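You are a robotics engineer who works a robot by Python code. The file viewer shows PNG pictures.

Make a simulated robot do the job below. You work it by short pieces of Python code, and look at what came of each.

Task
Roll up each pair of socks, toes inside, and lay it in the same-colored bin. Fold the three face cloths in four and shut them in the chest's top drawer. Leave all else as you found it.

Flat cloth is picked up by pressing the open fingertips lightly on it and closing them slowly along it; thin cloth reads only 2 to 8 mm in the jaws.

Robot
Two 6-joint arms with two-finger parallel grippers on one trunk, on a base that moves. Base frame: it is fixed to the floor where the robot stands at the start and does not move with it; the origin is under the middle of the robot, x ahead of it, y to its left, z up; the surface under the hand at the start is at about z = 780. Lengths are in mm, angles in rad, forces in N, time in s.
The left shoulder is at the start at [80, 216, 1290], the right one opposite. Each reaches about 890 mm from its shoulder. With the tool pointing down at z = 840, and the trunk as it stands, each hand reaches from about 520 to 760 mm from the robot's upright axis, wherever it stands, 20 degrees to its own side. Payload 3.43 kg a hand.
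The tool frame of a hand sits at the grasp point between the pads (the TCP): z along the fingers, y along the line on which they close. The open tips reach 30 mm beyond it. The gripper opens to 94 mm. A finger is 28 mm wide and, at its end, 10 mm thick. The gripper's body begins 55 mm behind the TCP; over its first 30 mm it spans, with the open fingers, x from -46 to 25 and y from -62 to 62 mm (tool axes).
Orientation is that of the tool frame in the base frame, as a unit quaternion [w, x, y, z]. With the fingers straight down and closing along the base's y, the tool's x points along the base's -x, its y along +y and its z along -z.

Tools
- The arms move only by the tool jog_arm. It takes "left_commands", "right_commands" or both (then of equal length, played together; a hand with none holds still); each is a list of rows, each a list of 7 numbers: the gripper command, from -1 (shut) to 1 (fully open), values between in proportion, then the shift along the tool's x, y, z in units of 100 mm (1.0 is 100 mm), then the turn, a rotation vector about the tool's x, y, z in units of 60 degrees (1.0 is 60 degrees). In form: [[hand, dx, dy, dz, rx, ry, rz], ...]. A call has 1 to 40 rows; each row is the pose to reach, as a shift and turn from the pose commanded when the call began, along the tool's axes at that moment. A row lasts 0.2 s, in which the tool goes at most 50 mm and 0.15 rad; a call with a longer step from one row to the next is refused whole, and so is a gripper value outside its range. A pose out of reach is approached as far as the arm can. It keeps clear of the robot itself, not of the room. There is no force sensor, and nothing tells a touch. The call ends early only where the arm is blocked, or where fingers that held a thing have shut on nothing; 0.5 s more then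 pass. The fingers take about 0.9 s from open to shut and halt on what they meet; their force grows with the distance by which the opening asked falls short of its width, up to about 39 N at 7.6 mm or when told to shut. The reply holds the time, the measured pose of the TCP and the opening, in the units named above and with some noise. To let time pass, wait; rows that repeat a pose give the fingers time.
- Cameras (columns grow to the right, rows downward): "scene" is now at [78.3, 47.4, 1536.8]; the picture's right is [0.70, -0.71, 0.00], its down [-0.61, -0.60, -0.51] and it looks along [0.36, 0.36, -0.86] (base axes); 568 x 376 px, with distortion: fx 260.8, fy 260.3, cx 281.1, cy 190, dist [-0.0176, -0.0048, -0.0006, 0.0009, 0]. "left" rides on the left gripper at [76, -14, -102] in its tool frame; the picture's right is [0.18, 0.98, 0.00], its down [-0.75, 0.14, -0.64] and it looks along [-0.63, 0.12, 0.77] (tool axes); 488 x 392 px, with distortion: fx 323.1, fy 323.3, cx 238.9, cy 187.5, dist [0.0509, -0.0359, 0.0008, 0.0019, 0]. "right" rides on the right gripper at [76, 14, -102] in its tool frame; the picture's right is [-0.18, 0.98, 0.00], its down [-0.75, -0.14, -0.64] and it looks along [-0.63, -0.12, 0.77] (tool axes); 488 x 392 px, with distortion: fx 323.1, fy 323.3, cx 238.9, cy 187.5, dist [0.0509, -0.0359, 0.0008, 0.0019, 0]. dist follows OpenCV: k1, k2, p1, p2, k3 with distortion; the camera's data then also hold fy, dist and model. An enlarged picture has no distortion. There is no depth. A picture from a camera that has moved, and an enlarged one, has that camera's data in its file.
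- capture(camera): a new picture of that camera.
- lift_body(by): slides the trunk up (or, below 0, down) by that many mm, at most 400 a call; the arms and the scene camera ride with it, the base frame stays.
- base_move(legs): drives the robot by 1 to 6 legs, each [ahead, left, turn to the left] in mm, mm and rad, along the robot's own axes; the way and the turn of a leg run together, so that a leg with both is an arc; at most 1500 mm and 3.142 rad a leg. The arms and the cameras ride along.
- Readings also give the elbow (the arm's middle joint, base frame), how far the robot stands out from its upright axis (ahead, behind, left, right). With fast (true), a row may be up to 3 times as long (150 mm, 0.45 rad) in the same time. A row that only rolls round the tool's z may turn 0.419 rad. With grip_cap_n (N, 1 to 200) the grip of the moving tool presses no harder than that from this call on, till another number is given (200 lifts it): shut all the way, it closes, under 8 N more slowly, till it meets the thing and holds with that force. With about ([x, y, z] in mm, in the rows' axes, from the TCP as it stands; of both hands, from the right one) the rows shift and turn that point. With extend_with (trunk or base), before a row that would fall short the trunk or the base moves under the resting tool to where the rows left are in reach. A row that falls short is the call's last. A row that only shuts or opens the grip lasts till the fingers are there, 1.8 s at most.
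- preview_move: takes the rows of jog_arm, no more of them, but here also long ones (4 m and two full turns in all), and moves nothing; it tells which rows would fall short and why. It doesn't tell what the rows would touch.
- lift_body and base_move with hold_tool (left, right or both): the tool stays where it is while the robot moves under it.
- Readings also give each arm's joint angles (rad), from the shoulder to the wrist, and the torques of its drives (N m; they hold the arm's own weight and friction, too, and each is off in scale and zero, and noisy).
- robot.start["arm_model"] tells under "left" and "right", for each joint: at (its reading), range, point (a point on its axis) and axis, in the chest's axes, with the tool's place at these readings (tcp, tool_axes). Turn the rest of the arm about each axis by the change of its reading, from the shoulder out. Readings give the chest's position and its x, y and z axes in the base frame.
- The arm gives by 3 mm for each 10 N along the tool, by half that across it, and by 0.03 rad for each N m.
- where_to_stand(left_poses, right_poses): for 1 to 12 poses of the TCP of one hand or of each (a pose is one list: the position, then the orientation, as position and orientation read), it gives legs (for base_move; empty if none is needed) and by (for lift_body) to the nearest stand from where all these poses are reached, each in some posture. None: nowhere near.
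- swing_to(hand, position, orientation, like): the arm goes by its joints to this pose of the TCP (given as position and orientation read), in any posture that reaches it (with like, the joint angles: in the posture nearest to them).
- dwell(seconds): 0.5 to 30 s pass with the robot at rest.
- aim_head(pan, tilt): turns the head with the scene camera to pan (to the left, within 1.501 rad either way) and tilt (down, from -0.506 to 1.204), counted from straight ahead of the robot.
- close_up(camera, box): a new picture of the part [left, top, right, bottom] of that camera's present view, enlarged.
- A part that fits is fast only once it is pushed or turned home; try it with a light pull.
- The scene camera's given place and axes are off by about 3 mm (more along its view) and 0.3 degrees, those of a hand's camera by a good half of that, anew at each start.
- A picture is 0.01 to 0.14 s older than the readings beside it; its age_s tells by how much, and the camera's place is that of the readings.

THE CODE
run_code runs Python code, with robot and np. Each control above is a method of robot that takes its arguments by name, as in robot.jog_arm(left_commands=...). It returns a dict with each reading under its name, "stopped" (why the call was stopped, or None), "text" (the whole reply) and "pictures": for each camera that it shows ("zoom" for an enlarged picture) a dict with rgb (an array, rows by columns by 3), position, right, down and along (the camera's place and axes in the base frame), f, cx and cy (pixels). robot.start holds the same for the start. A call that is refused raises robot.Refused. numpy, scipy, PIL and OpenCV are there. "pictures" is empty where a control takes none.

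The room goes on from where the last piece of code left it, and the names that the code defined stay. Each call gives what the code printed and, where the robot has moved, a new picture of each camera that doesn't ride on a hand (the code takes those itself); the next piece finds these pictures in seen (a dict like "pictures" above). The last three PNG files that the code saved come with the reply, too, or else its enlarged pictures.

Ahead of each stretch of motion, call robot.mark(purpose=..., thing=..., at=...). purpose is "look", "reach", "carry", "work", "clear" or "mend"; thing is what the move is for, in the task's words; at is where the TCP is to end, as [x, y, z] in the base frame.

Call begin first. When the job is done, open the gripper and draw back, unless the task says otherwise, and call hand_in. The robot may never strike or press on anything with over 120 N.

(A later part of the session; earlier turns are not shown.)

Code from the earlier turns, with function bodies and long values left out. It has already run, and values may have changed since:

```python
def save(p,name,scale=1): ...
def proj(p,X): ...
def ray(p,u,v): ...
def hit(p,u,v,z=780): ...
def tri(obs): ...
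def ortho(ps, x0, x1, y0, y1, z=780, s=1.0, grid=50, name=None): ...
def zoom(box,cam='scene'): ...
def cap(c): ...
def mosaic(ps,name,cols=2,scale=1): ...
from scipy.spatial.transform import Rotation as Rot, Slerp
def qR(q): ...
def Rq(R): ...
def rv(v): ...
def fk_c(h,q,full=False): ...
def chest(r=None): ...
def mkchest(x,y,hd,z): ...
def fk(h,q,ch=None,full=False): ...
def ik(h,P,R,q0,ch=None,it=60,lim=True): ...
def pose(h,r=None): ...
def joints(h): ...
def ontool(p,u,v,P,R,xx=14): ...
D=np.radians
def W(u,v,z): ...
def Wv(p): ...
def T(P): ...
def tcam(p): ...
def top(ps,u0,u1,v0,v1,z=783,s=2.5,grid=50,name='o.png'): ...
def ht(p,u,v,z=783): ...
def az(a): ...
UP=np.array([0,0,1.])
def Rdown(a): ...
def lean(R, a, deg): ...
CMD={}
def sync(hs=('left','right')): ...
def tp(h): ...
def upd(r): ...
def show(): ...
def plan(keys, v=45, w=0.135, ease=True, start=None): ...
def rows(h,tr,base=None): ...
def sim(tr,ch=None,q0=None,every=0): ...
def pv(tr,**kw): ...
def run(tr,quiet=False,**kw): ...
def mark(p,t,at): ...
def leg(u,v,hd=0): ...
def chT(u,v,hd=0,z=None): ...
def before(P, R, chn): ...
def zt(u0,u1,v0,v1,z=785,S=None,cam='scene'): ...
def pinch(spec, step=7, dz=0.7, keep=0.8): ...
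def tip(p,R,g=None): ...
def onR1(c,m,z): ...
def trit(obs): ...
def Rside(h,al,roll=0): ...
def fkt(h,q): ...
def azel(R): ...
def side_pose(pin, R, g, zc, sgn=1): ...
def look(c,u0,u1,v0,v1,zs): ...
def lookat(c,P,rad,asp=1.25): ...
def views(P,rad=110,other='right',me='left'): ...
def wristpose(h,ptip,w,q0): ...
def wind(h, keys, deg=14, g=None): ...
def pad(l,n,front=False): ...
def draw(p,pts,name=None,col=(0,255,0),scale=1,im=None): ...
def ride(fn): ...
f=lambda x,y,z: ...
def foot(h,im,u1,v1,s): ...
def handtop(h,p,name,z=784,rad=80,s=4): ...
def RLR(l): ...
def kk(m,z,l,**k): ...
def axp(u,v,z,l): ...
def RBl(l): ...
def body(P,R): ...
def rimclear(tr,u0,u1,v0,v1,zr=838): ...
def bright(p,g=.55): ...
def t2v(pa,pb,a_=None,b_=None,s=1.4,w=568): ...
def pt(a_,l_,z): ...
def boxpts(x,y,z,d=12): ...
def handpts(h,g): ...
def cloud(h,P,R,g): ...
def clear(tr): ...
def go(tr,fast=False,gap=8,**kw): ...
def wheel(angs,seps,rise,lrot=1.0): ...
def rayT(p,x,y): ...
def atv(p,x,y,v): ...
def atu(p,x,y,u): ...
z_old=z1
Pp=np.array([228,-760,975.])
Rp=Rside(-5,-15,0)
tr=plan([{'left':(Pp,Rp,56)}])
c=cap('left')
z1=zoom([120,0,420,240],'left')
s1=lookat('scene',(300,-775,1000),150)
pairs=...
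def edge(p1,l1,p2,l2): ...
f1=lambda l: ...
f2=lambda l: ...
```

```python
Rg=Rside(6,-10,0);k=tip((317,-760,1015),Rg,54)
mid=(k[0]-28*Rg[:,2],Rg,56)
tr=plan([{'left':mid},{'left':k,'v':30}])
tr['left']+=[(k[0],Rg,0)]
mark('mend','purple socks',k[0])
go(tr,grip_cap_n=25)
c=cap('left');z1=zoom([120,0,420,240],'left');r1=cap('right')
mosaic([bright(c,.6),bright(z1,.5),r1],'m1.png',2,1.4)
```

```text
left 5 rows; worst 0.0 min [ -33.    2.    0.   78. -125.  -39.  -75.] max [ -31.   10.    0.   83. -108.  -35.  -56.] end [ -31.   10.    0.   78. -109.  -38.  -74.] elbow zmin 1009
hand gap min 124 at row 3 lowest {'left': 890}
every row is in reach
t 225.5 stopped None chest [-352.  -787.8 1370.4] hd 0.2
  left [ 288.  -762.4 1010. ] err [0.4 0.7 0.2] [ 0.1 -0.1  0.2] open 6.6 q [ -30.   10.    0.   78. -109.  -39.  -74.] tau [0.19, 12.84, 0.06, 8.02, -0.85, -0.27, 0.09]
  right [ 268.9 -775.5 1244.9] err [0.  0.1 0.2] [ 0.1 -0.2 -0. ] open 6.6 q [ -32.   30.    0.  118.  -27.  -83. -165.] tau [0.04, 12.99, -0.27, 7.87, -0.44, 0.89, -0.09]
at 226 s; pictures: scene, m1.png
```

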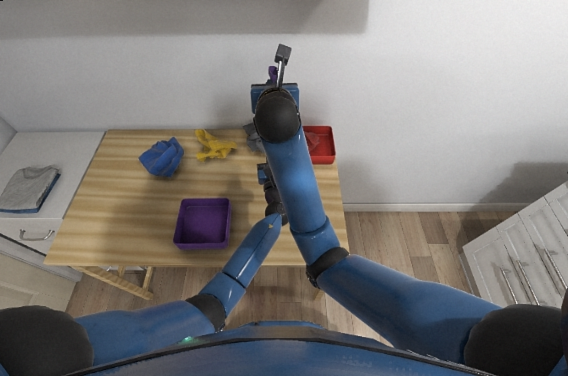

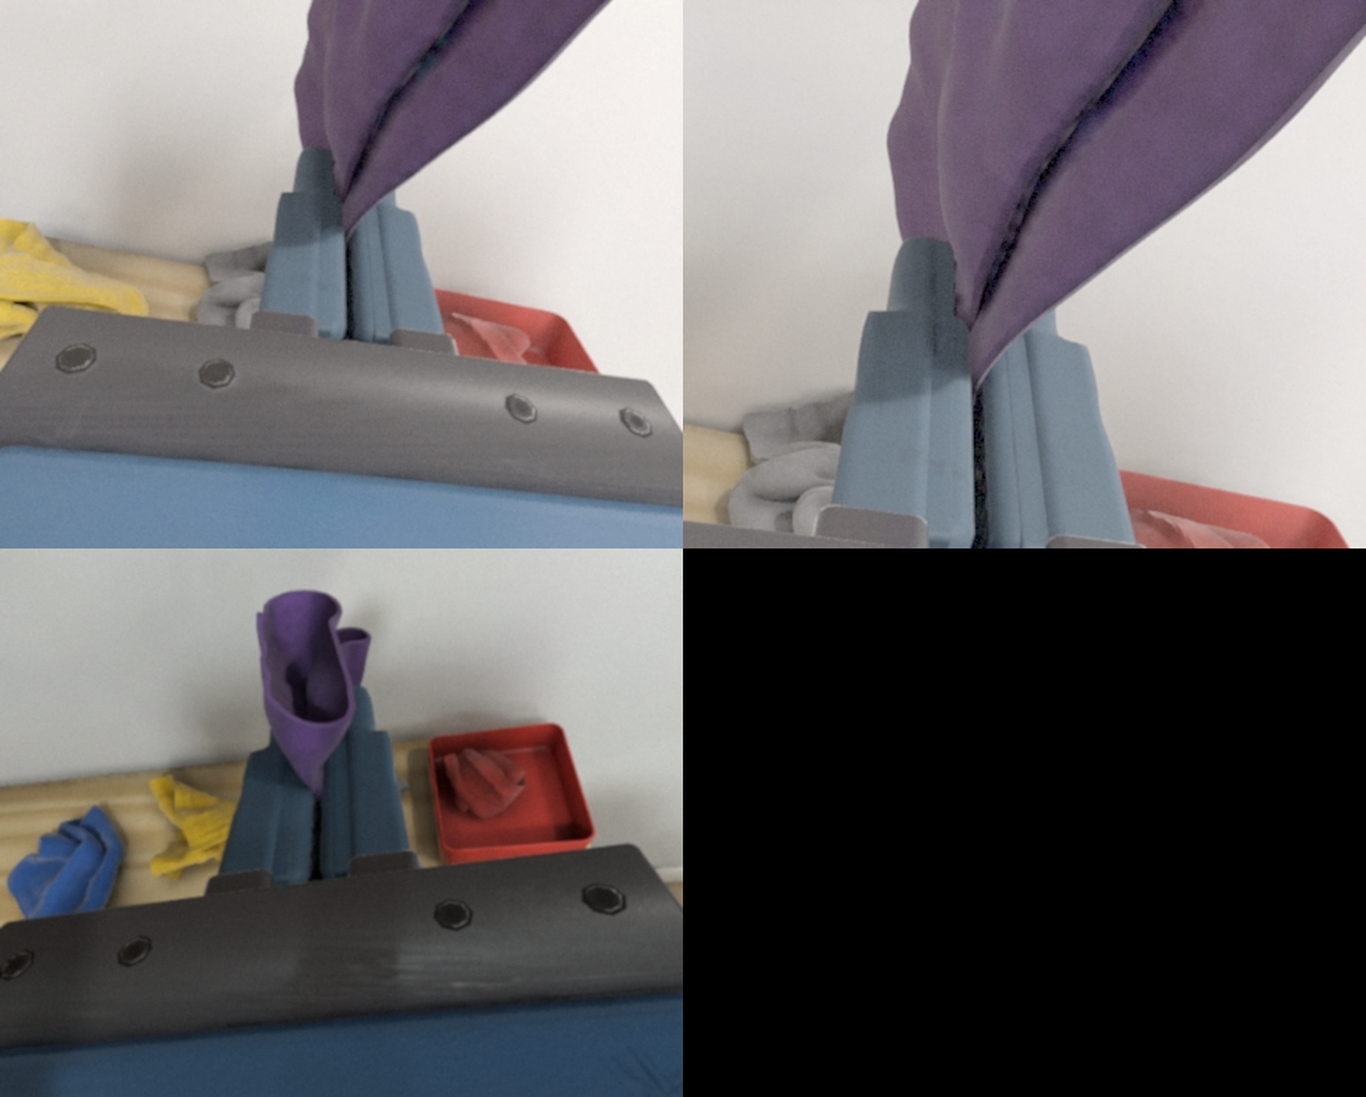

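```python
sync()
def axframe(R):
    z=R[:,2];up=UP-z*z[2];up/=np.linalg.norm(up);rt=np.cross(z,up);return z,up,rt   # axis, up, right (seen from the robot)
def orbit_right(trl,phis,ds,gs,a_off=None):
    # right hand keeps its pose relative to the winding axis, turned by phi toward the right, at distance d
    PL,RL=CMD['left'];PR,RR=CMD['right'];z,up,rt=axframe(RL);F0=np.stack([z,up,rt],1)
    rel=F0.T@(PR-PL);Rrel=F0.T@RR;d0=np.hypot(rel[1],rel[2]);out=[]
    for i,((P,R,_),ph,d,g) in enumerate(zip(trl,phis,ds,gs)):
        F=np.stack(axframe(R),1);M=rv([D(ph),0,0])
        r=np.array([rel[0]+(0 if a_off is None else a_off[i]),rel[1]*(d0-d)/d0,rel[2]*(d0-d)/d0])
        out.append((P+F@M@r,F@M@Rrel,g))
    return out,d0,rel
trl=wind('left',[((318,-725,1085),[-100,-28,-45]),((318,-690,1140),[-85,-12,-5])],deg=5.2)['left']
n=len(trl);s=np.linspace(0,1,n+1)[1:];s=s*s*(3-2*s)*.35+s*.65
trr,d0,rel=orbit_right(trl,120*s,66*s**.8,[0]*n);print(d0,rel,n)
tr={'left':trl,'right':trr};sim(tr,every=3);clear(tr);pv(tr)
print(azel(trr[-1][1]),trr[-1][1][:,0])
```

```text
wind 19 rows; az,el [(6.0, -10.0), (5.0, -12.0), (4.0, -13.0), (2.0, -14.0), (1.0, -15.0), (-2.0, -16.0), (-3.0, -16.0)] end q [-16.   5.   0. 103. -85. -12.  -5.]
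235.10587045257245 [ 21.1 234.8  11.1] 19
left 0 [ 288.1 -759.7 1015.5] [ -30.   10.    0.   79. -108.  -38.  -72.] 0.0 elbow [-186.7 -621.9 1020. ]
left 3 [ 288.5 -744.4 1046.4] [ -28.    8.    0.   86. -105.  -33.  -60.] 0.0 elbow [-193.9 -613.6 1017.2]
left 6 [ 288.8 -730.4 1072.2] [ -25.    7.    0.   92. -101.  -29.  -48.] 0.0 elbow [-199.  -607.1 1015.4]
left 9 [ 288.9 -718.  1092.1] [-23.   6.   0.  96. -97. -25. -37.] 0.0 elbow [-203.  -601.7 1014.1]
left 12 [ 289.  -706.5 1109.6] [-21.   5.   0.  99. -93. -20. -25.] 0.0 elbow [-205.7 -597.2 1013.3]
left 15 [ 289.1 -696.  1123.5] [-18.   5.   0. 102. -89. -16. -14.] 0.0 elbow [-207.5 -593.3 1012.7]
left 18 [ 289.3 -688.3 1131.6] [-16.   5.   0. 103. -85. -12.  -5.] 0.0 elbow [-208.7 -590.4 1012.3]
left 19 rows; worst 0.0 min [ -30.    5.    0.   79. -108.  -38.  -72.] max [-16.  10.   0. 103. -85. -12.  -5.] end [-16.   5.   0. 103. -85. -12.  -5.] elbow zmin 1012
right 0 [ 270.9 -790.3 1244.1] [ -29.   28.    0.  120.  -22.  -82. -163.] 0.0 elbow [ -92.5 -904.2 1069.6]
right 3 [ 276.6 -834.5 1246.4] [ -19.   25.    0.  124.   -5.  -79. -155.] 0.0 elbow [ -93.8 -943.  1058.7]
right 6 [ 286.5 -875.5 1221.1] [  -8.   19.    0.  123.   16.  -67. -148.] 0.0 elbow [-119.7 -982.8 1040.4]
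right 9 [ 298.2 -896.8 1173.1] [  -1.   13.    0.  114.   39.  -49. -148.] 0.0 elbow [ -155.5 -1001.6  1025.5]
right 12 [ 309.6 -891.  1120.7] [  -1.   10.    0.  100.   72.  -34. -164.] 0.0 elbow [ -172.9 -1002.7  1020.1]
right 15 [ 319.3 -864.5 1078.1] [  -5.   11.    0.   84.  118.  -30. -172.] 0.0 elbow [-164.5 -994.5 1022.7]
right 18 [ 326.5 -833.1 1049.8] [ -10.   16.    0.   67.  152.  -38. -172.] 0.1 elbow [-138.9 -979.1 1032.4]
right 19 rows; worst 254.1 min [ -29.   10.    0.   67.  -22.  -82. -172.] max [  -0.   28.    0.  125.  152.  -29. -147.] end [ -10.   16.    0.   67.  152.  -38. -172.] elbow zmin 1020
hand gap min 78 at row 18 lowest {'left': 931, 'right': 910}
right hand would fall short: row 15, 16, 17, 18, 19 (row 15: joint 6 at its end (1 is at the shoulder); short by 18.0 mm and 0.105 rad; another posture of the arm reaches the last pose; with extend_with the robot looks for a place from which the rows are in reach)
(np.float64(29.0), np.float64(-27.0)) [ 0.6 -0.8 -0.3]
at 226 s; pictures: scene
```

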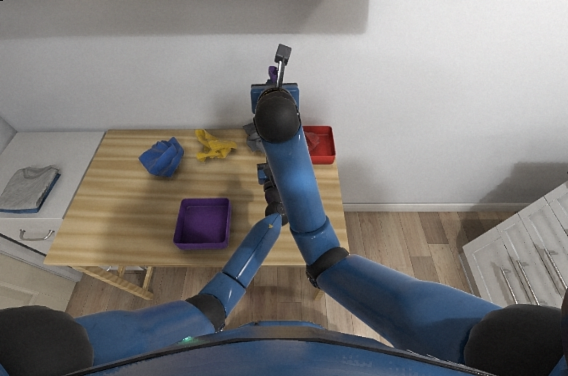

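```python
trr,d0,rel=orbit_right(trl,112*s,64*s**.8,[0]*n)
Rs=Slerp([0,.5,1],Rot.from_matrix([CMD['right'][1],Rside(15,10,52),Rside(24,-4,108)]))(s).as_matrix()
trr=[(p[0],R,0) for p,R in zip(trr,Rs)]
tr={'left':trl,'right':trr};sim(tr,every=6)
mark('mend','purple socks',trl[-1][0])
go(tr);sync()
a,b,c=views((315,-730,1120),130,'right','left')
```

```text
left 0 [ 288.1 -759.7 1015.5] [ -30.   10.    0.   79. -108.  -38.  -72.] 0.0 elbow [-186.7 -621.9 1020. ]
left 6 [ 288.8 -730.4 1072.2] [ -25.    7.    0.   92. -101.  -29.  -48.] 0.0 elbow [-199.  -607.1 1015.4]
left 12 [ 289.  -706.5 1109.6] [-21.   5.   0.  99. -93. -20. -25.] 0.0 elbow [-205.7 -597.2 1013.3]
left 18 [ 289.3 -688.3 1131.6] [-16.   5.   0. 103. -85. -12.  -5.] 0.0 elbow [-208.7 -590.4 1012.3]
left 19 rows; worst 0.0 min [ -30.    5.    0.   79. -108.  -38.  -72.] max [-16.  10.   0. 103. -85. -12.  -5.] end [-16.   5.   0. 103. -85. -12.  -5.] elbow zmin 1012
right 0 [ 270.7 -789.2 1244.4] [ -30.   29.    0.  119.  -24.  -82. -163.] 0.0 elbow [ -93.5 -901.9 1069.8]
right 6 [ 284.3 -868.8 1228.4] [ -14.   20.    0.  124.   -2.  -69. -142.] 0.0 elbow [-117.1 -964.5 1043.2]
right 12 [ 304.9 -891.  1138.6] [  -6.   10.    0.  112.   23.  -40. -123.] 0.0 elbow [-173.4 -993.1 1020. ]
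right 18 [ 320.1 -845.9 1068.9] [ -10.    9.    0.   94.   57.  -16. -127.] 0.0 elbow [-179.1 -986.5 1018.7]
right 19 rows; worst 0.0 min [ -30.    9.    0.   94.  -24.  -82. -163.] max [  -6.   29.    0.  125.   57.  -16. -120.] end [ -10.    9.    0.   94.   57.  -16. -127.] elbow zmin 1018
left 19 rows; worst 0.0 min [ -30.    5.    0.   79. -108.  -38.  -72.] max [-16.  10.   0. 103. -85. -12.  -5.] end [-16.   5.   0. 103. -85. -12.  -5.] elbow zmin 1012
right 19 rows; worst 0.0 min [ -30.    9.    0.   94.  -24.  -82. -163.] max [  -6.   29.    0.  125.   57.  -16. -120.] end [ -10.    9.    0.   94.   57.  -16. -127.] elbow zmin 1018
hand gap min 72 at row 18 lowest {'left': 931, 'right': 996}
every row is in reach
t 230.3 stopped None chest [-351.9 -787.9 1370.4] hd 0.2
  left [ 288.8 -688.3 1131.6] err [-0.5 -0.1  0. ] [-0.2 -0.   0. ] open 6.2 q [-16.   5.   0. 103. -85. -12.  -5.] tau [0.34, 10.99, -0.08, 9.02, -0.36, 0.04, 0.14]
  right [ 320.6 -846.  1068.6] err [ 0.4 -0.1 -0.3] [ 0.2 -0.2 -0.2] open 6.6 q [ -10.    9.    0.   94.   58.  -16. -128.] tau [0.49, 9.28, -0.3, 10.81, 0.29, 0.7, 0.1]
at 231 s; pictures: scene, m1.png
```

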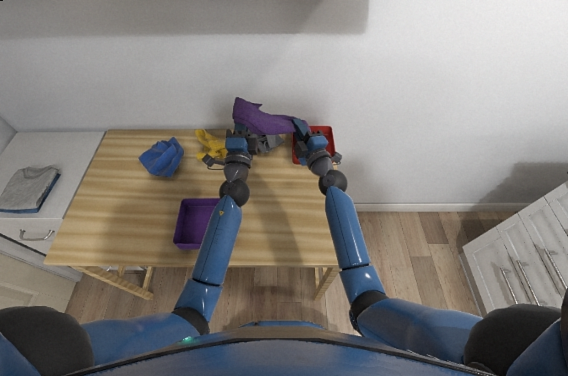

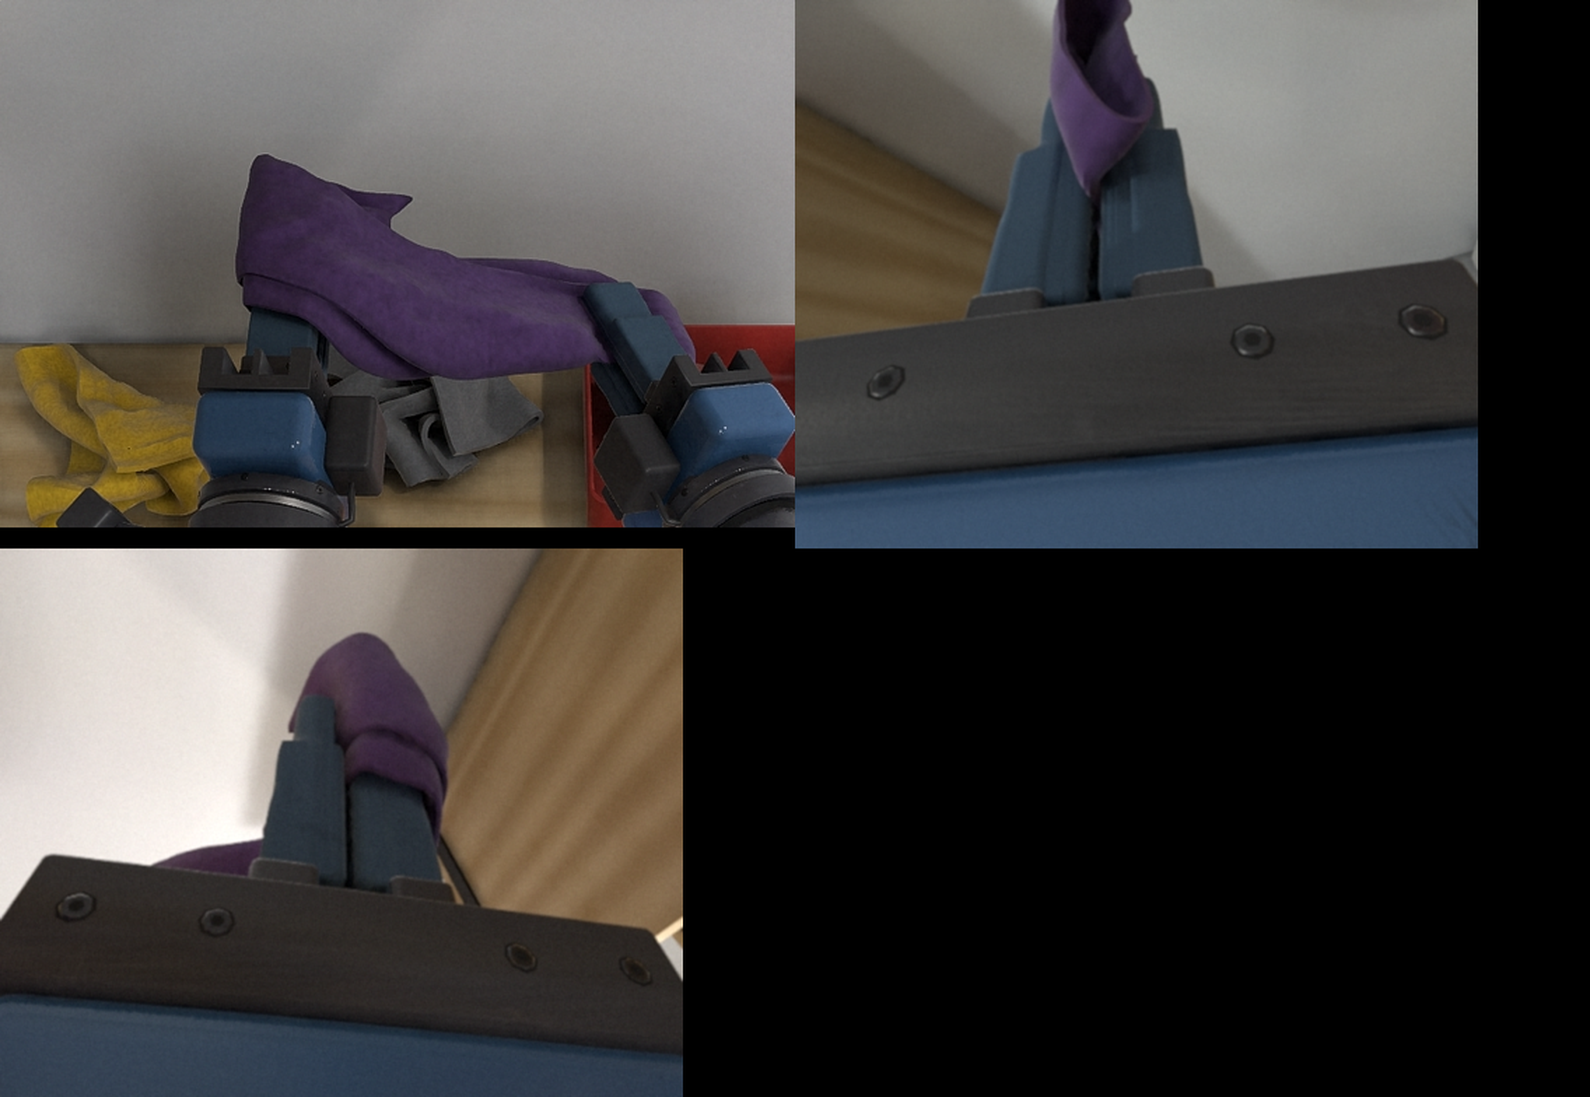

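```python
PL,RL=CMD['left'];PR,RR=CMD['right']
def onplane(p,x,y,P0,nrm): o,d=rayT(p,x,y);return o+d*((P0-o)@nrm)/(d@nrm)
z_,up_,rt_=axframe(RL);P0=PL+up_*14;dirv=(PR-P0);dirv-=z_*(dirv@z_);dirv/=np.linalg.norm(dirv);nrm=np.cross(z_,dirv)
off=np.array([4,-4,0.])
for nm,(x,y) in dict(far0=(262,156),far1=(330,185),far2=(400,232),far3=(480,260),far4=(600,275),nearB0=(243,275),nearB1=(330,305),heelB=(440,378),nearA0=(247,305),heelA=(380,375),near4=(600,362),toeA=(412,198)).items():
    X=onplane(a,x/1.4,y/1.4,P0-off,nrm)+off;print(nm,'axial from tips',round((X-PL)@z_-30),'along',round((X-PL)@dirv))
print('right TCP',round((PR-PL)@z_-30),round((PR-PL)@dirv))
im=draw(a,[PL-off+z_*k+up_*12 for k in(-55,-30,0,30)]+[PR-off+RR[:,2]*k for k in (0,30)],'o.png',scale=2)
```

```text
far0 axial from tips 24 along -26
far1 axial from tips 22 along 8
far2 axial from tips 10 along 44
far3 axial from tips 9 along 86
far4 axial from tips 24 along 154
nearB0 axial from tips -38 along -28
nearB1 axial from tips -39 along 13
heelB axial from tips -59 along 70
nearA0 axial from tips -52 along -24
heelA axial from tips -67 along 41
near4 axial from tips -24 along 156
toeA axial from tips 30 along 49
right TCP -8 171
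at 231 s; pictures: o.png
```

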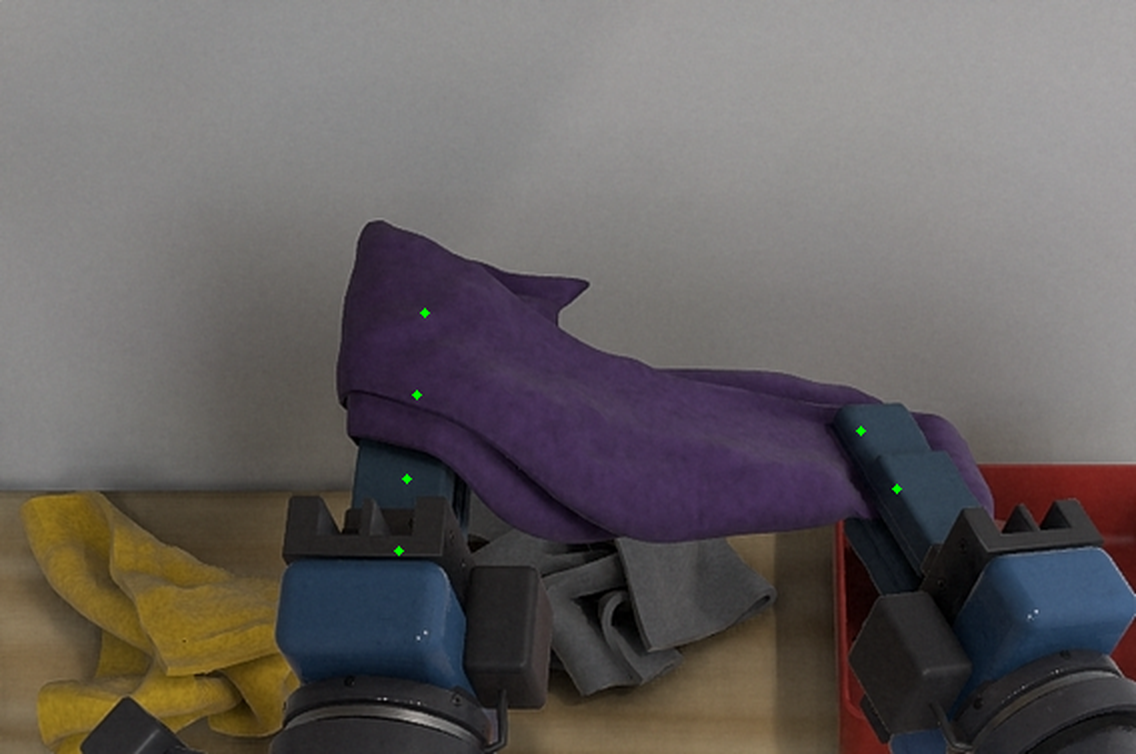

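```python
PL,RL=CMD['left'];PR,RR=CMD['right']
z_,up_,rt_=axframe(RL);dv=PR-PL;axl=dv@z_;dv=dv-z_*axl;d0=np.linalg.norm(dv);dv/=d0
print(np.degrees(joints('left')),RL[:,0],(RL@rv([0,0,-.5]))[:,0])
n=14;s=np.linspace(0,1,n+1)[1:]
tr={'left':[(PL,RL@rv([0,0,-D(110)*x]),0) for x in s],'right':[(PL+z_*axl+dv*(d0-56*x**.95),RR,0) for x in s]}
sim(tr);clear(tr)
```

```text
[-15.9   4.5   0.  103.3 -84.9 -12.   -4.9] [ 0.1  1.  -0.1] [ 0.2  0.8 -0.5]
left 14 rows; worst 0.0 min [-16.   5.   0. 103. -85. -12.   3.] max [-16.   5.   0. 103. -85. -12. 105.] end [-16.   5.   0. 103. -85. -12. 105.] elbow zmin 1012
right 14 rows; worst 0.0 min [ -17.    9.    0.   94.   28.  -15. -126.] max [-11.  11.   0.  95.  56. -14. -99.] end [-17.  11.   0.  95.  28. -14. -99.] elbow zmin 1019
hand gap min 19 at row 13 lowest {'left': 1000, 'right': 998}
at 231 s; pictures: none, as the robot has not moved
```

```python
mark('mend','purple socks',PL)
go(tr)
a,b,c=views((320,-720,1130),110,'right','left')
```

```text
left 14 rows; worst 0.0 min [-16.   5.   0. 103. -85. -12.   3.] max [-16.   5.   0. 103. -85. -12. 105.] end [-16.   5.   0. 103. -85. -12. 105.] elbow zmin 1012
right 14 rows; worst 0.0 min [ -17.    9.    0.   94.   28.  -15. -126.] max [-11.  11.   0.  95.  56. -14. -99.] end [-17.  11.   0.  95.  28. -14. -99.] elbow zmin 1019
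hand gap min 19 at row 13 lowest {'left': 1000, 'right': 998}
every row is in reach
t 234.2 stopped None chest [-351.9 -787.9 1370.4] hd 0.2
  left [ 289.3 -688.  1131.9] err [0.6 0.3 0.3] [-0.2  0.2 -0.1] open 6.2 q [-16.   5.   0. 103. -83. -12. 104.] tau [0.33, 11.13, 0.05, 8.73, -0.29, 0.32, 0.16]
  right [ 316.1 -795.2 1091. ] err [-0.9 -0.3 -0.2] [0. 0. 0.] open 6.6 q [-17.  11.   0.  95.  28. -14. -99.] tau [-0.01, 10.96, -0.27, 10.72, 0.29, 0.9, 0.01]
at 235 s; pictures: scene, m1.png
```

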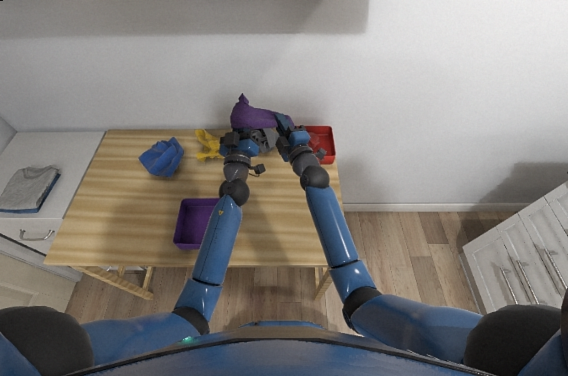

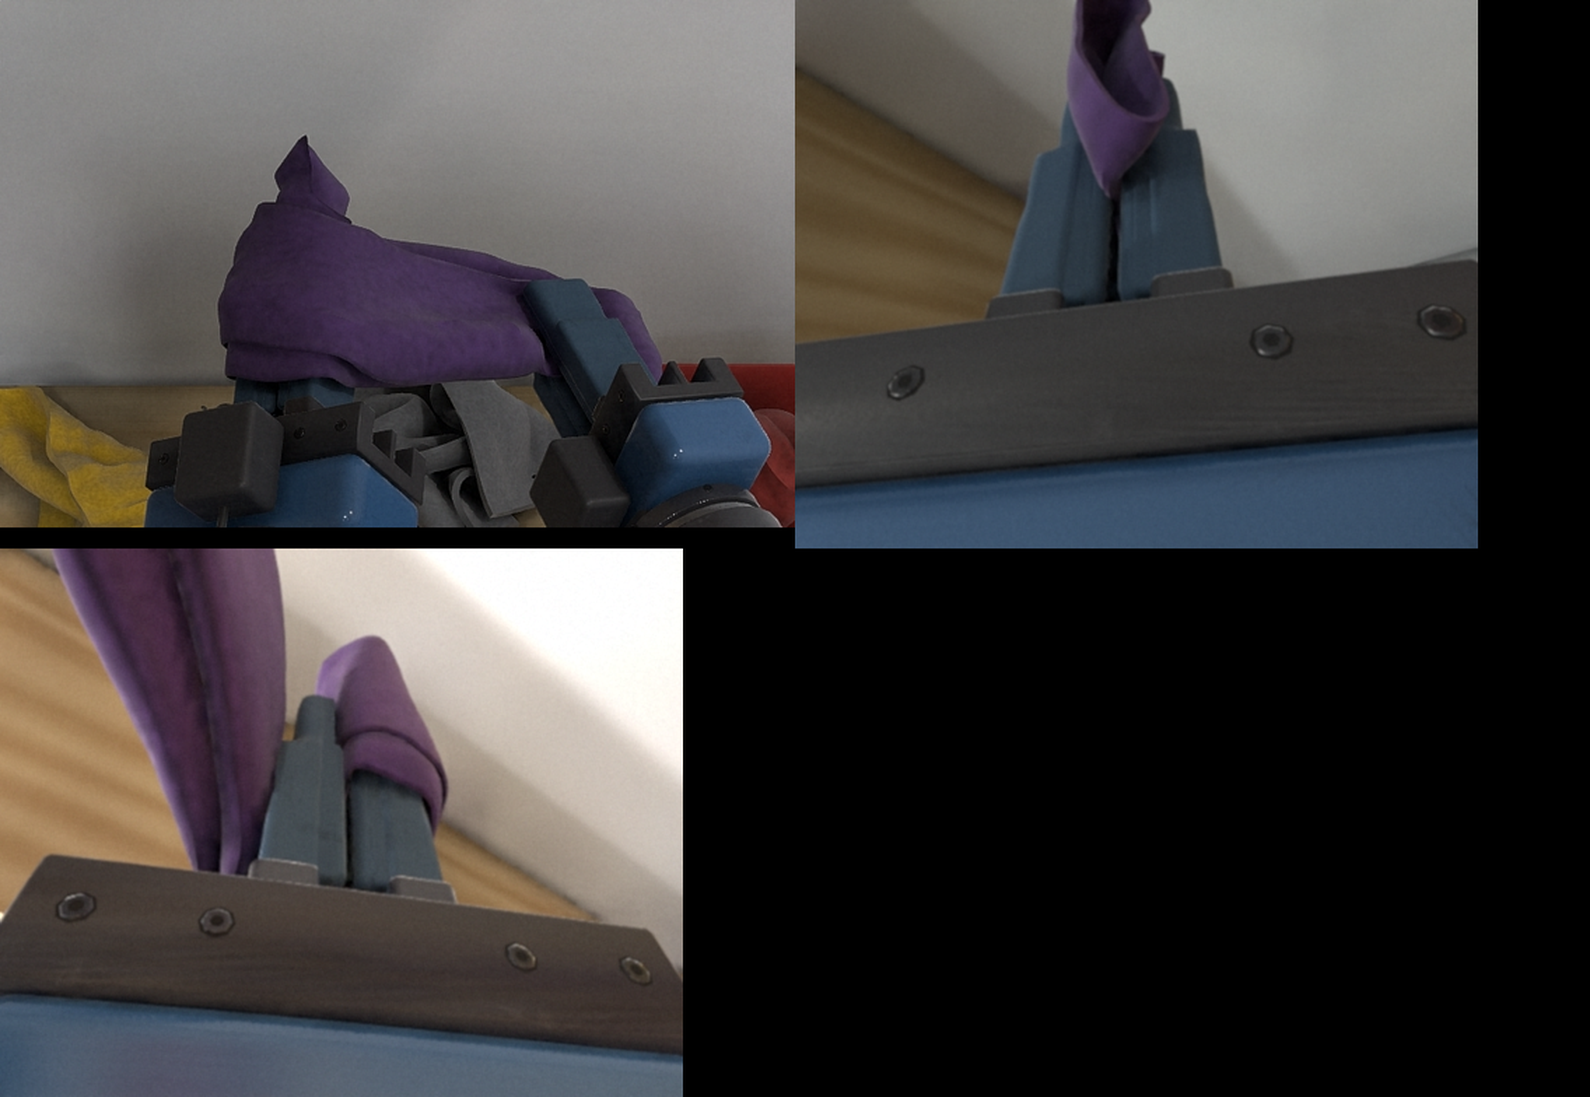

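```python
PL,RL=CMD['left'];PR,RR=CMD['right']
z_,up_,rt_=axframe(RL);P0=PL+up_*22+rt_*8;dirv=(PR-P0);dirv-=z_*(dirv@z_);dirv/=np.linalg.norm(dirv);nrm=np.cross(z_,dirv)
for nm,(x,y) in dict(farB0=(275,203),farB1=(350,222),farB2=(400,248),farB3=(470,268),farB4=(525,285),farA2=(400,238),farA3=(480,250),farA4=(550,272),cufffar=(628,292),cuffnear=(660,372),nearB0=(228,342),nearB1=(330,350),nearB2=(400,386),nearB3=(530,374),nearA0=(232,378),toe=(305,136)).items():
    X=onplane(a,x/1.4,y/1.4,P0-off,nrm)+off;print(nm,'axial from tips',round((X-PL)@z_-30),'along',round((X-PL)@dirv))
print('right TCP',round((PR-PL)@z_-30),round((PR-PL)@dirv))
im=draw(a,[PL-off+z_*k+up_*22 for k in(-55,-30,0,30,40,68)]+[PR-off+RR[:,2]*k for k in (0,30)],'o.png',scale=2)
```

```text
farB0 axial from tips 1 along -26
farB1 axial from tips 6 along 5
farB2 axial from tips 4 along 28
farB3 axial from tips 9 along 60
farB4 axial from tips 12 along 86
farA2 axial from tips 9 along 27
farA3 axial from tips 19 along 64
farA4 axial from tips 23 along 98
cufffar axial from tips 30 along 139
cuffnear axial from tips -2 along 158
nearB0 axial from tips -63 along -38
nearB1 axial from tips -51 along 2
nearB2 axial from tips -55 along 33
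nearB3 axial from tips -27 along 92
nearA0 axial from tips -77 along -35
toe axial from tips 34 along -17
right TCP -8 113
at 235 s; pictures: o.png
```

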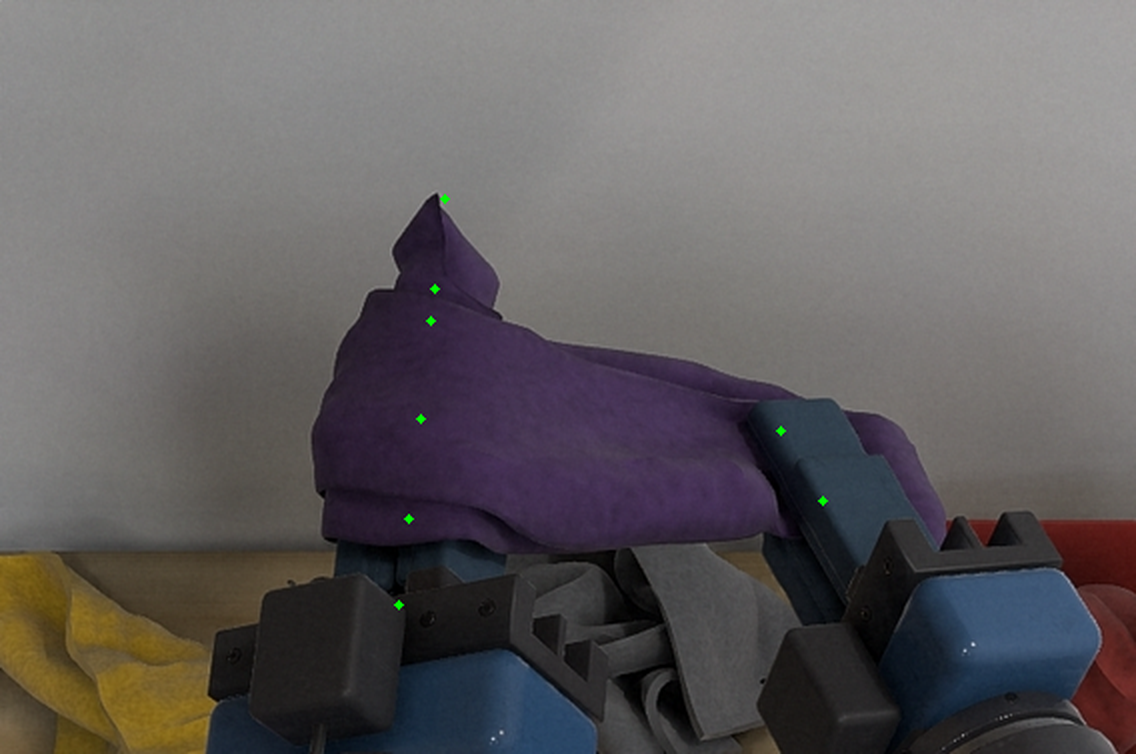

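```python
PL,RL=CMD['left'];PR,RR=CMD['right']
trl=wind('left',[((305,-685,1085),[-35,-11,57]),((290,-682,1030),[15,-12,10])],deg=16)['left']
n=len(trl);s=np.linspace(0,1,n+1)[1:]
F0=np.stack(axframe(RL),1);rel=F0.T@(PR-PL);Rrel=F0.T@RR;print(rel)
trr=[]
for (P,R,_),x in zip(trl,s):
    F=np.stack(axframe(R),1);r=rel.copy();r[0]+=22*x;r[1:]*=1-8*x/113
    nn=np.cross([1,0,0],rel)/np.hypot(rel[1],rel[2])
    trr.append((P+F@r,F@rv(nn*D(-10)*x)@Rrel,0))
print([azel(x[1]) for x in trr[::3]],azel(trr[-1][1]),azel(trl[-1][1]),trl[-1][1][:,0])
tr={'left':trl,'right':trr};sim(tr,every=3);clear(tr);pv(tr)
```

```text
wind 14 rows; az,el [(-4.0, -16.0), (-5.0, -11.0), (-7.0, -7.0), (-10.0, -3.0), (-12.0, 0.0)] end q [-10.  -3.   0. 104.  15. -12.  10.]
[ 21.6 -48.5 104.7]
[(np.float64(24.0), np.float64(-4.0)), (np.float64(25.0), np.float64(-0.0)), (np.float64(24.0), np.float64(3.0)), (np.float64(24.0), np.float64(5.0)), (np.float64(23.0), np.float64(7.0))] (np.float64(24.0), np.float64(7.0)) (np.float64(-13.0), np.float64(0.0)) [-0.1 -0.4 -0.9]
left 0 [ 287.8 -687.8 1127.9] [-16.   4.   0. 104. -81. -12. 102.] 0.0 elbow [-211.1 -589.7 1011.9]
left 3 [ 281.8 -684.4 1105.1] [-15.   2.   0. 105. -58. -11.  79.] 0.0 elbow [-222.7 -585.5 1009.9]
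left 6 [ 275.5 -681.3 1082. ] [-14.   0.   0. 105. -35. -11.  57.] 0.0 elbow [-233.4 -581.8 1008.5]
left 9 [ 269.  -678.4 1058.4] [-12.  -1.   0. 105. -12. -11.  35.] 0.0 elbow [-243.1 -578.6 1007.5]
left 12 [ 262.  -675.7 1034.3] [-10.  -3.   0. 104.  11. -12.  14.] 0.0 elbow [-251.8 -576.  1006.9]
left 14 rows; worst 0.0 min [-16.  -3.   0. 104. -81. -12.  10.] max [-10.   4.   0. 105.  15. -11. 102.] end [-10.  -3.   0. 104.  15. -12.  10.] elbow zmin 1007
right 0 [ 316.5 -794.  1087.6] [ -17.   11.    0.   95.   29.  -14. -100.] 0.0 elbow [-171.1 -972.1 1021.9]
right 3 [ 308.7 -789.9 1063.7] [-18.  10.   0.  95.  25. -16. -94.] 0.0 elbow [-178.9 -973.2 1019.7]
right 6 [ 300.4 -786.2 1039.3] [-19.   9.   0.  94.  20. -16. -88.] 0.0 elbow [-186.9 -974.3 1017.6]
right 9 [ 291.4 -783.1 1014.4] [-20.   7.   0.  93.  15. -16. -83.] 0.0 elbow [-194.9 -975.5 1015.6]
right 12 [ 282.  -780.3  989. ] [-21.   6.   0.  91.   9. -14. -75.] 0.0 elbow [-202.8 -976.7 1013.9]
right 14 rows; worst 0.0 min [ -21.    6.    0.   90.    9.  -16. -100.] max [-17.  11.   0.  95.  29. -13. -75.] end [-21.   6.   0.  90.  10. -13. -76.] elbow zmin 1014
hand gap min 20 at row 0 lowest {'left': 944, 'right': 925}
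every row is in reach
at 238 s; pictures: scene
```

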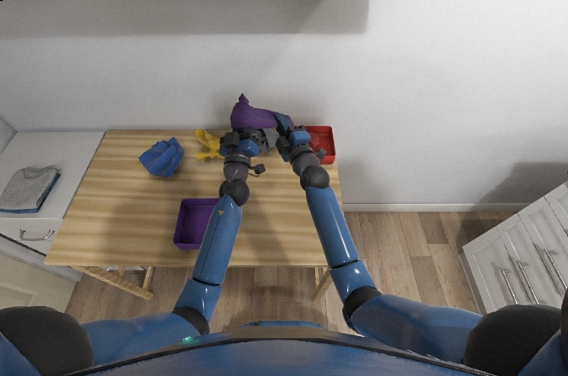

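```python
trl=wind('left',[((305,-685,1085),[-35,-14,57]),((290,-682,1030),[10,-20,15])],deg=16)['left']
n=len(trl);s=np.linspace(0,1,n+1)[1:]
trr=[]
for (P,R,_),x in zip(trl,s):
    F=np.stack(axframe(R),1);r=rel.copy();r[0]+=22*x;r[1:]*=1-8*x/113
    trr.append((P+F@r,F@rv(nn*D(-10)*x)@Rrel,0))
tr={'left':trl,'right':trr}
mark('mend','purple socks',trl[-1][0])
if go(tr):
    sync();a0=lookat('scene',(290,-710,1030),110)
    PL,RL=CMD['left'];PR,RR=CMD['right'];z_,up_,rt_=axframe(RL);print(azel(RL))
    Rq=Rside(70,0,90);Rq=rv(Rq[:,2]*D(0))@Rq
    ctr=PL+z_*47
    k=[{'right':(PR,RR,0)}]
    tr=plan([{'right':(PR-RR[:,2]*12+RR[:,0]*20,RR,46),'n':3},{'right':(PR-RR[:,2]*25+RR[:,0]*62+UP*8,Rside(36,8,104),70)},{'right':tip(ctr-Rq[:,2]*105+UP*2,Rq,88)}])
    sim(tr);clear(tr);pv(tr)
    mosaic([a0],'m1.png',1,1.4)
```

```text
wind 13 rows; az,el [(-3.0, -15.0), (-4.0, -10.0), (-6.0, -5.0), (-9.0, 1.0), (-13.0, 5.0)] end q [-10.  -2.   0. 107.  10. -20.  15.]
left 13 rows; worst 0.0 min [-16.  -2.   0. 104. -81. -20.  15.] max [-10.   4.   0. 107.  10. -12. 102.] end [-10.  -2.   0. 107.  10. -20.  15.] elbow zmin 1007
right 13 rows; worst 0.0 min [ -21.    6.    0.   93.    7.  -20. -101.] max [-17.  11.   0.  95.  30. -14. -70.] end [-21.   6.   0.  93.   7. -19. -70.] elbow zmin 1014
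hand gap min 20 at row 0 lowest {'left': 954, 'right': 929}
every row is in reach
t 241.2 stopped None chest [-352.  -787.9 1370.4] hd 0.2
  left [ 261.5 -675.1 1032.8] err [0.6 0.2 0.1] [ 0.2 -0.1  0.2] open 6.2 q [-10.  -2.   0. 107.   9. -20.  16.] tau [-0.12, 9.39, -0.05, 8.78, -0.02, 1.21, 0.18]
  right [ 276.2 -779.4  983.6] err [-1.1 -0.5 -0.3] [-0.1  0.2  0.2] open 6.6 q [-21.   6.   0.  93.   8. -20. -71.] tau [-0.06, 9.7, -0.23, 10.92, -0.01, 0.89, 0.11]
(np.float64(-13.0), np.float64(5.0))
right 12 rows; worst 10.0 min [ -21.    3.    0.   78.    8.  -70. -172.] max [  1.  17.   0.  94.  88. -19. -72.] end [   0.   17.    0.   78.   88.  -70. -172.] elbow zmin 1011
hand gap min 32 at row 0 lowest {'right': 911}
every row is in reach
at 241 s; pictures: scene, m1.png
```

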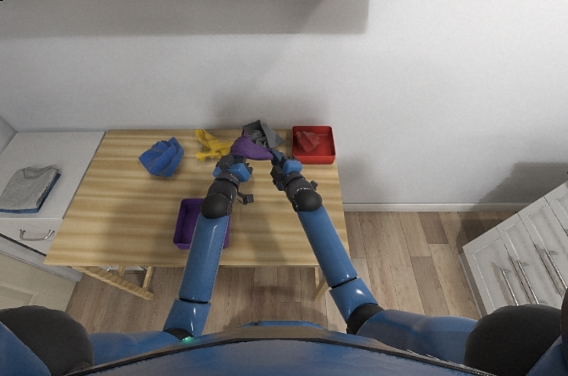

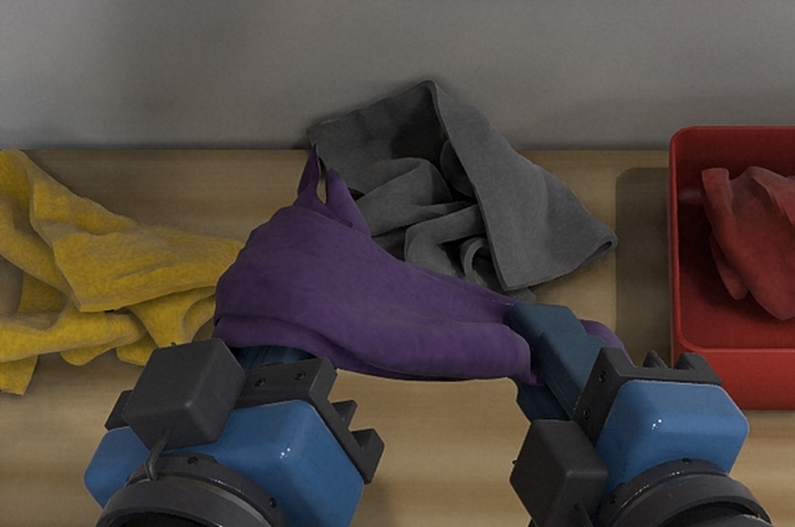

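```python
Rq=Rside(70,8,101)
tr=plan([{'right':(PR-RR[:,2]*12+RR[:,0]*20,RR,46),'n':3},{'right':(PR-RR[:,2]*25+RR[:,0]*62+UP*8,Rside(36,10,106),70)},{'right':tip(ctr-Rq[:,2]*105-UP*4,Rq,88)}])
mark('mend','purple socks',tr['right'][-1][0])
if go(tr): sync(['right'])
a,b,c=views((295,-695,1010),110,'right','left');r1=cap('right');mosaic([a,bright(b,.6),bright(c,.6),bright(r1,.6)],'m1.png',2,1.4)
```

```text
right 11 rows; worst 0.0 min [ -21.    3.    0.   85.    8.  -72. -153.] max [  0.  18.   0.  94.  77. -19. -72.] end [  -0.   18.    0.   85.   77.  -72. -153.] elbow zmin 1011
hand gap min 32 at row 0 lowest {'right': 913}
every row is in reach
t 244.0 stopped None chest [-352.1 -787.8 1370.4] hd 0.2
  left [ 260.8 -675.  1032.7] err [-0.7  0.1 -0.1] [ 0.  -0.1  0. ] open 6.2 q [-10.  -2.   0. 107.   9. -20.  16.] tau [-0.11, 8.93, -0.07, 8.71, 0.11, 1.21, 0.1]
  right [ 261.1 -810.3 1044.2] err [-0.3  0.8  0.8] [-0.1  0.1 -0.1] open 86.2 q [  -0.   18.    0.   85.   77.  -72. -152.] tau [0.34, 11.84, -0.21, 10.02, 1.44, 0.23, -0.05]
at 245 s; pictures: scene, m1.png
```

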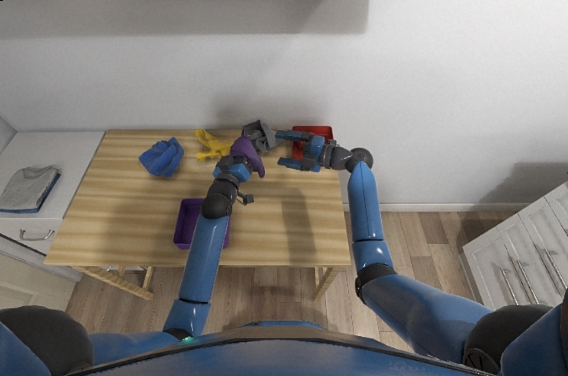

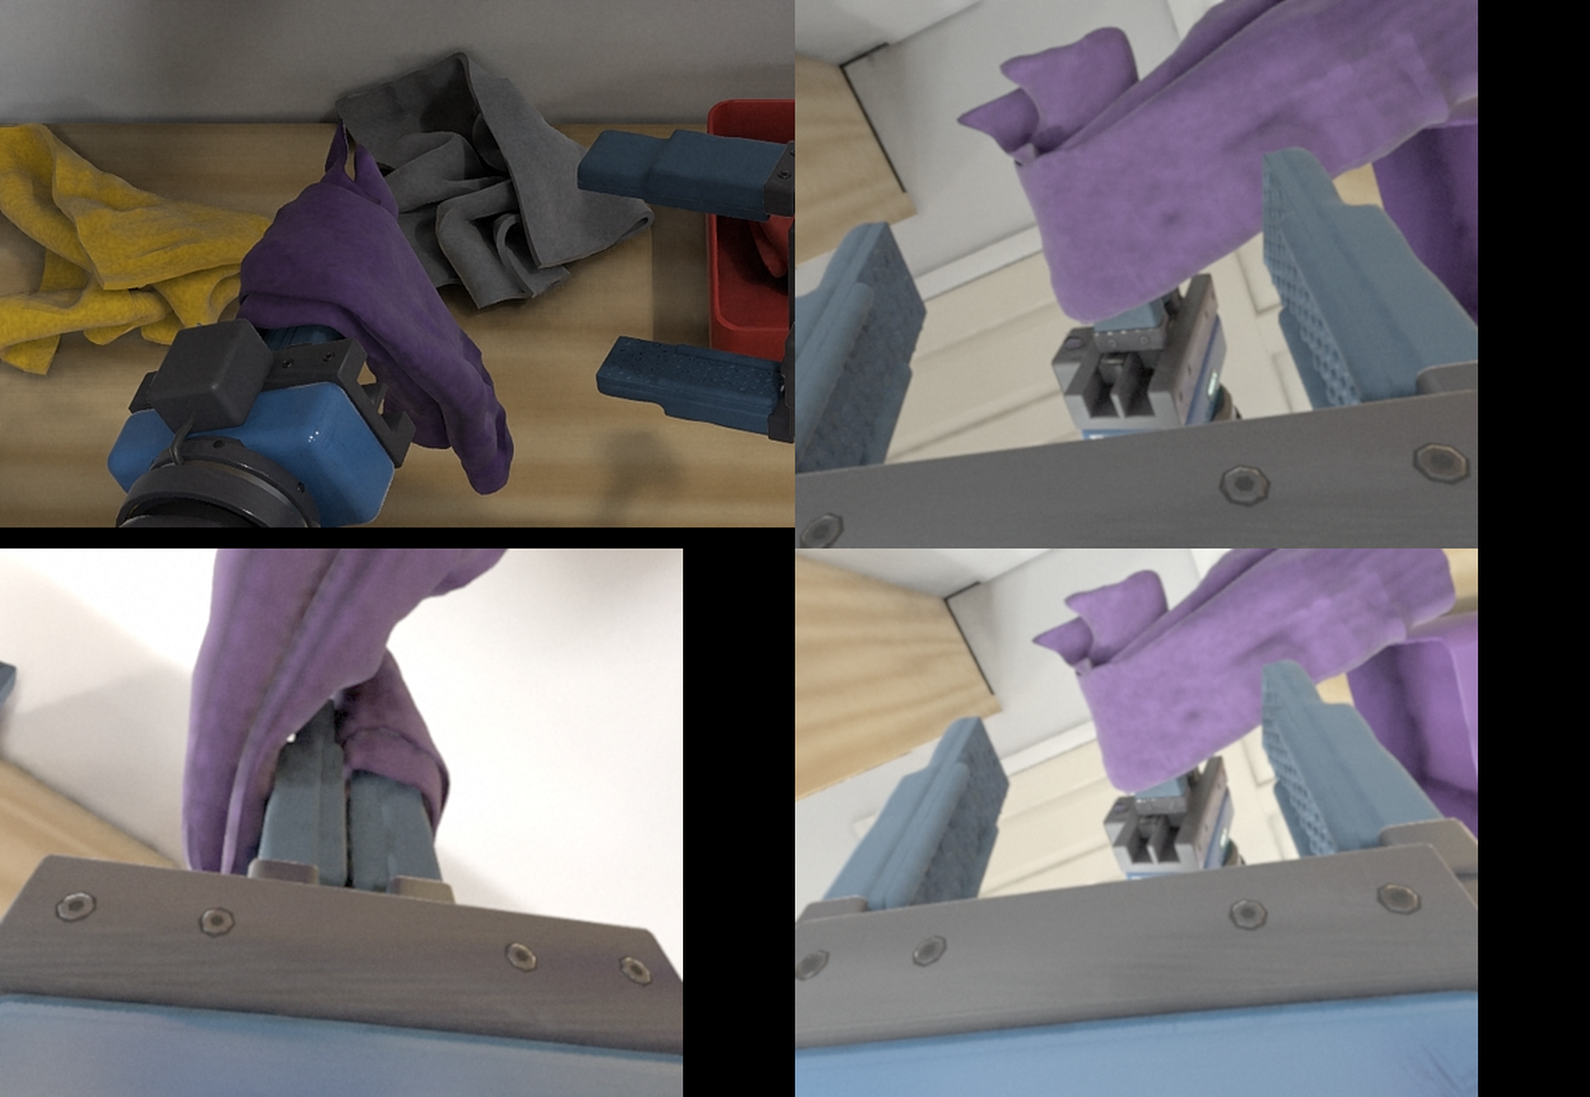

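```python
PL,RL=CMD['left'];z_,up_,rt_=axframe(RL)
def loc(X): d=X-PL;return (round(d@z_-30),round(d@rt_),round(d@up_))
f=lambda x,y:((x-795)/1.4,(y-548)/1.4)
for o_ in (25,35,45):
    print(o_,{nm:loc(onplane(r1,*f(x,y),PL+rt_*o_,rt_)) for nm,(x,y) in dict(topfar=(1078,678),topnear=(1120,790),far1=(1200,600),far2=(1280,552),near1=(1260,725),near2=(1400,645),end=(1452,600)).items()})
print('toe tip',trit([(r1,*f(1033,640)),(a,343/1.4,118/1.4)]),loc(trit([(r1,*f(1033,640)),(a,343/1.4,118/1.4)])[0]))
for nm,p1,p2 in [('end',(1452,600),(490,492)),('end2',(1448,555),(510,450))]:
    X,e=trit([(r1,*f(*p1)),(a,p2[0]/1.4,p2[1]/1.4)]);print(nm,loc(X),e)
im=draw(bright(r1,.6),[PL+z_*k for k in range(-50,81,10)]+[PL+z_*30+rt_*25-up_*k for k in range(0,141,20)],'o.png',scale=2.5)
```

```text
25 {'topfar': (7, 25, 28), 'topnear': (-57, 25, 28), 'far1': (22, 25, -36), 'far2': (29, 25, -73), 'near1': (-46, 25, -53), 'near2': (-29, 25, -124), 'end': (-15, 25, -148)}
35 {'topfar': (9, 35, 27), 'topnear': (-52, 35, 27), 'far1': (23, 35, -34), 'far2': (30, 35, -69), 'near1': (-41, 35, -50), 'near2': (-25, 35, -118), 'end': (-12, 35, -141)}
45 {'topfar': (12, 45, 26), 'topnear': (-47, 45, 26), 'far1': (25, 45, -32), 'far2': (32, 45, -66), 'near1': (-37, 45, -47), 'near2': (-21, 45, -112), 'end': (-9, 45, -134)}
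toe tip (array([ 319. , -678.6, 1072.7]), array([3.2, 3.2])) (23, -9, 45)
end (-8, 51, -132) [1.4 1.4]
end2 (12, 56, -125) [0.4 0.4]
at 245 s; pictures: o.png
```

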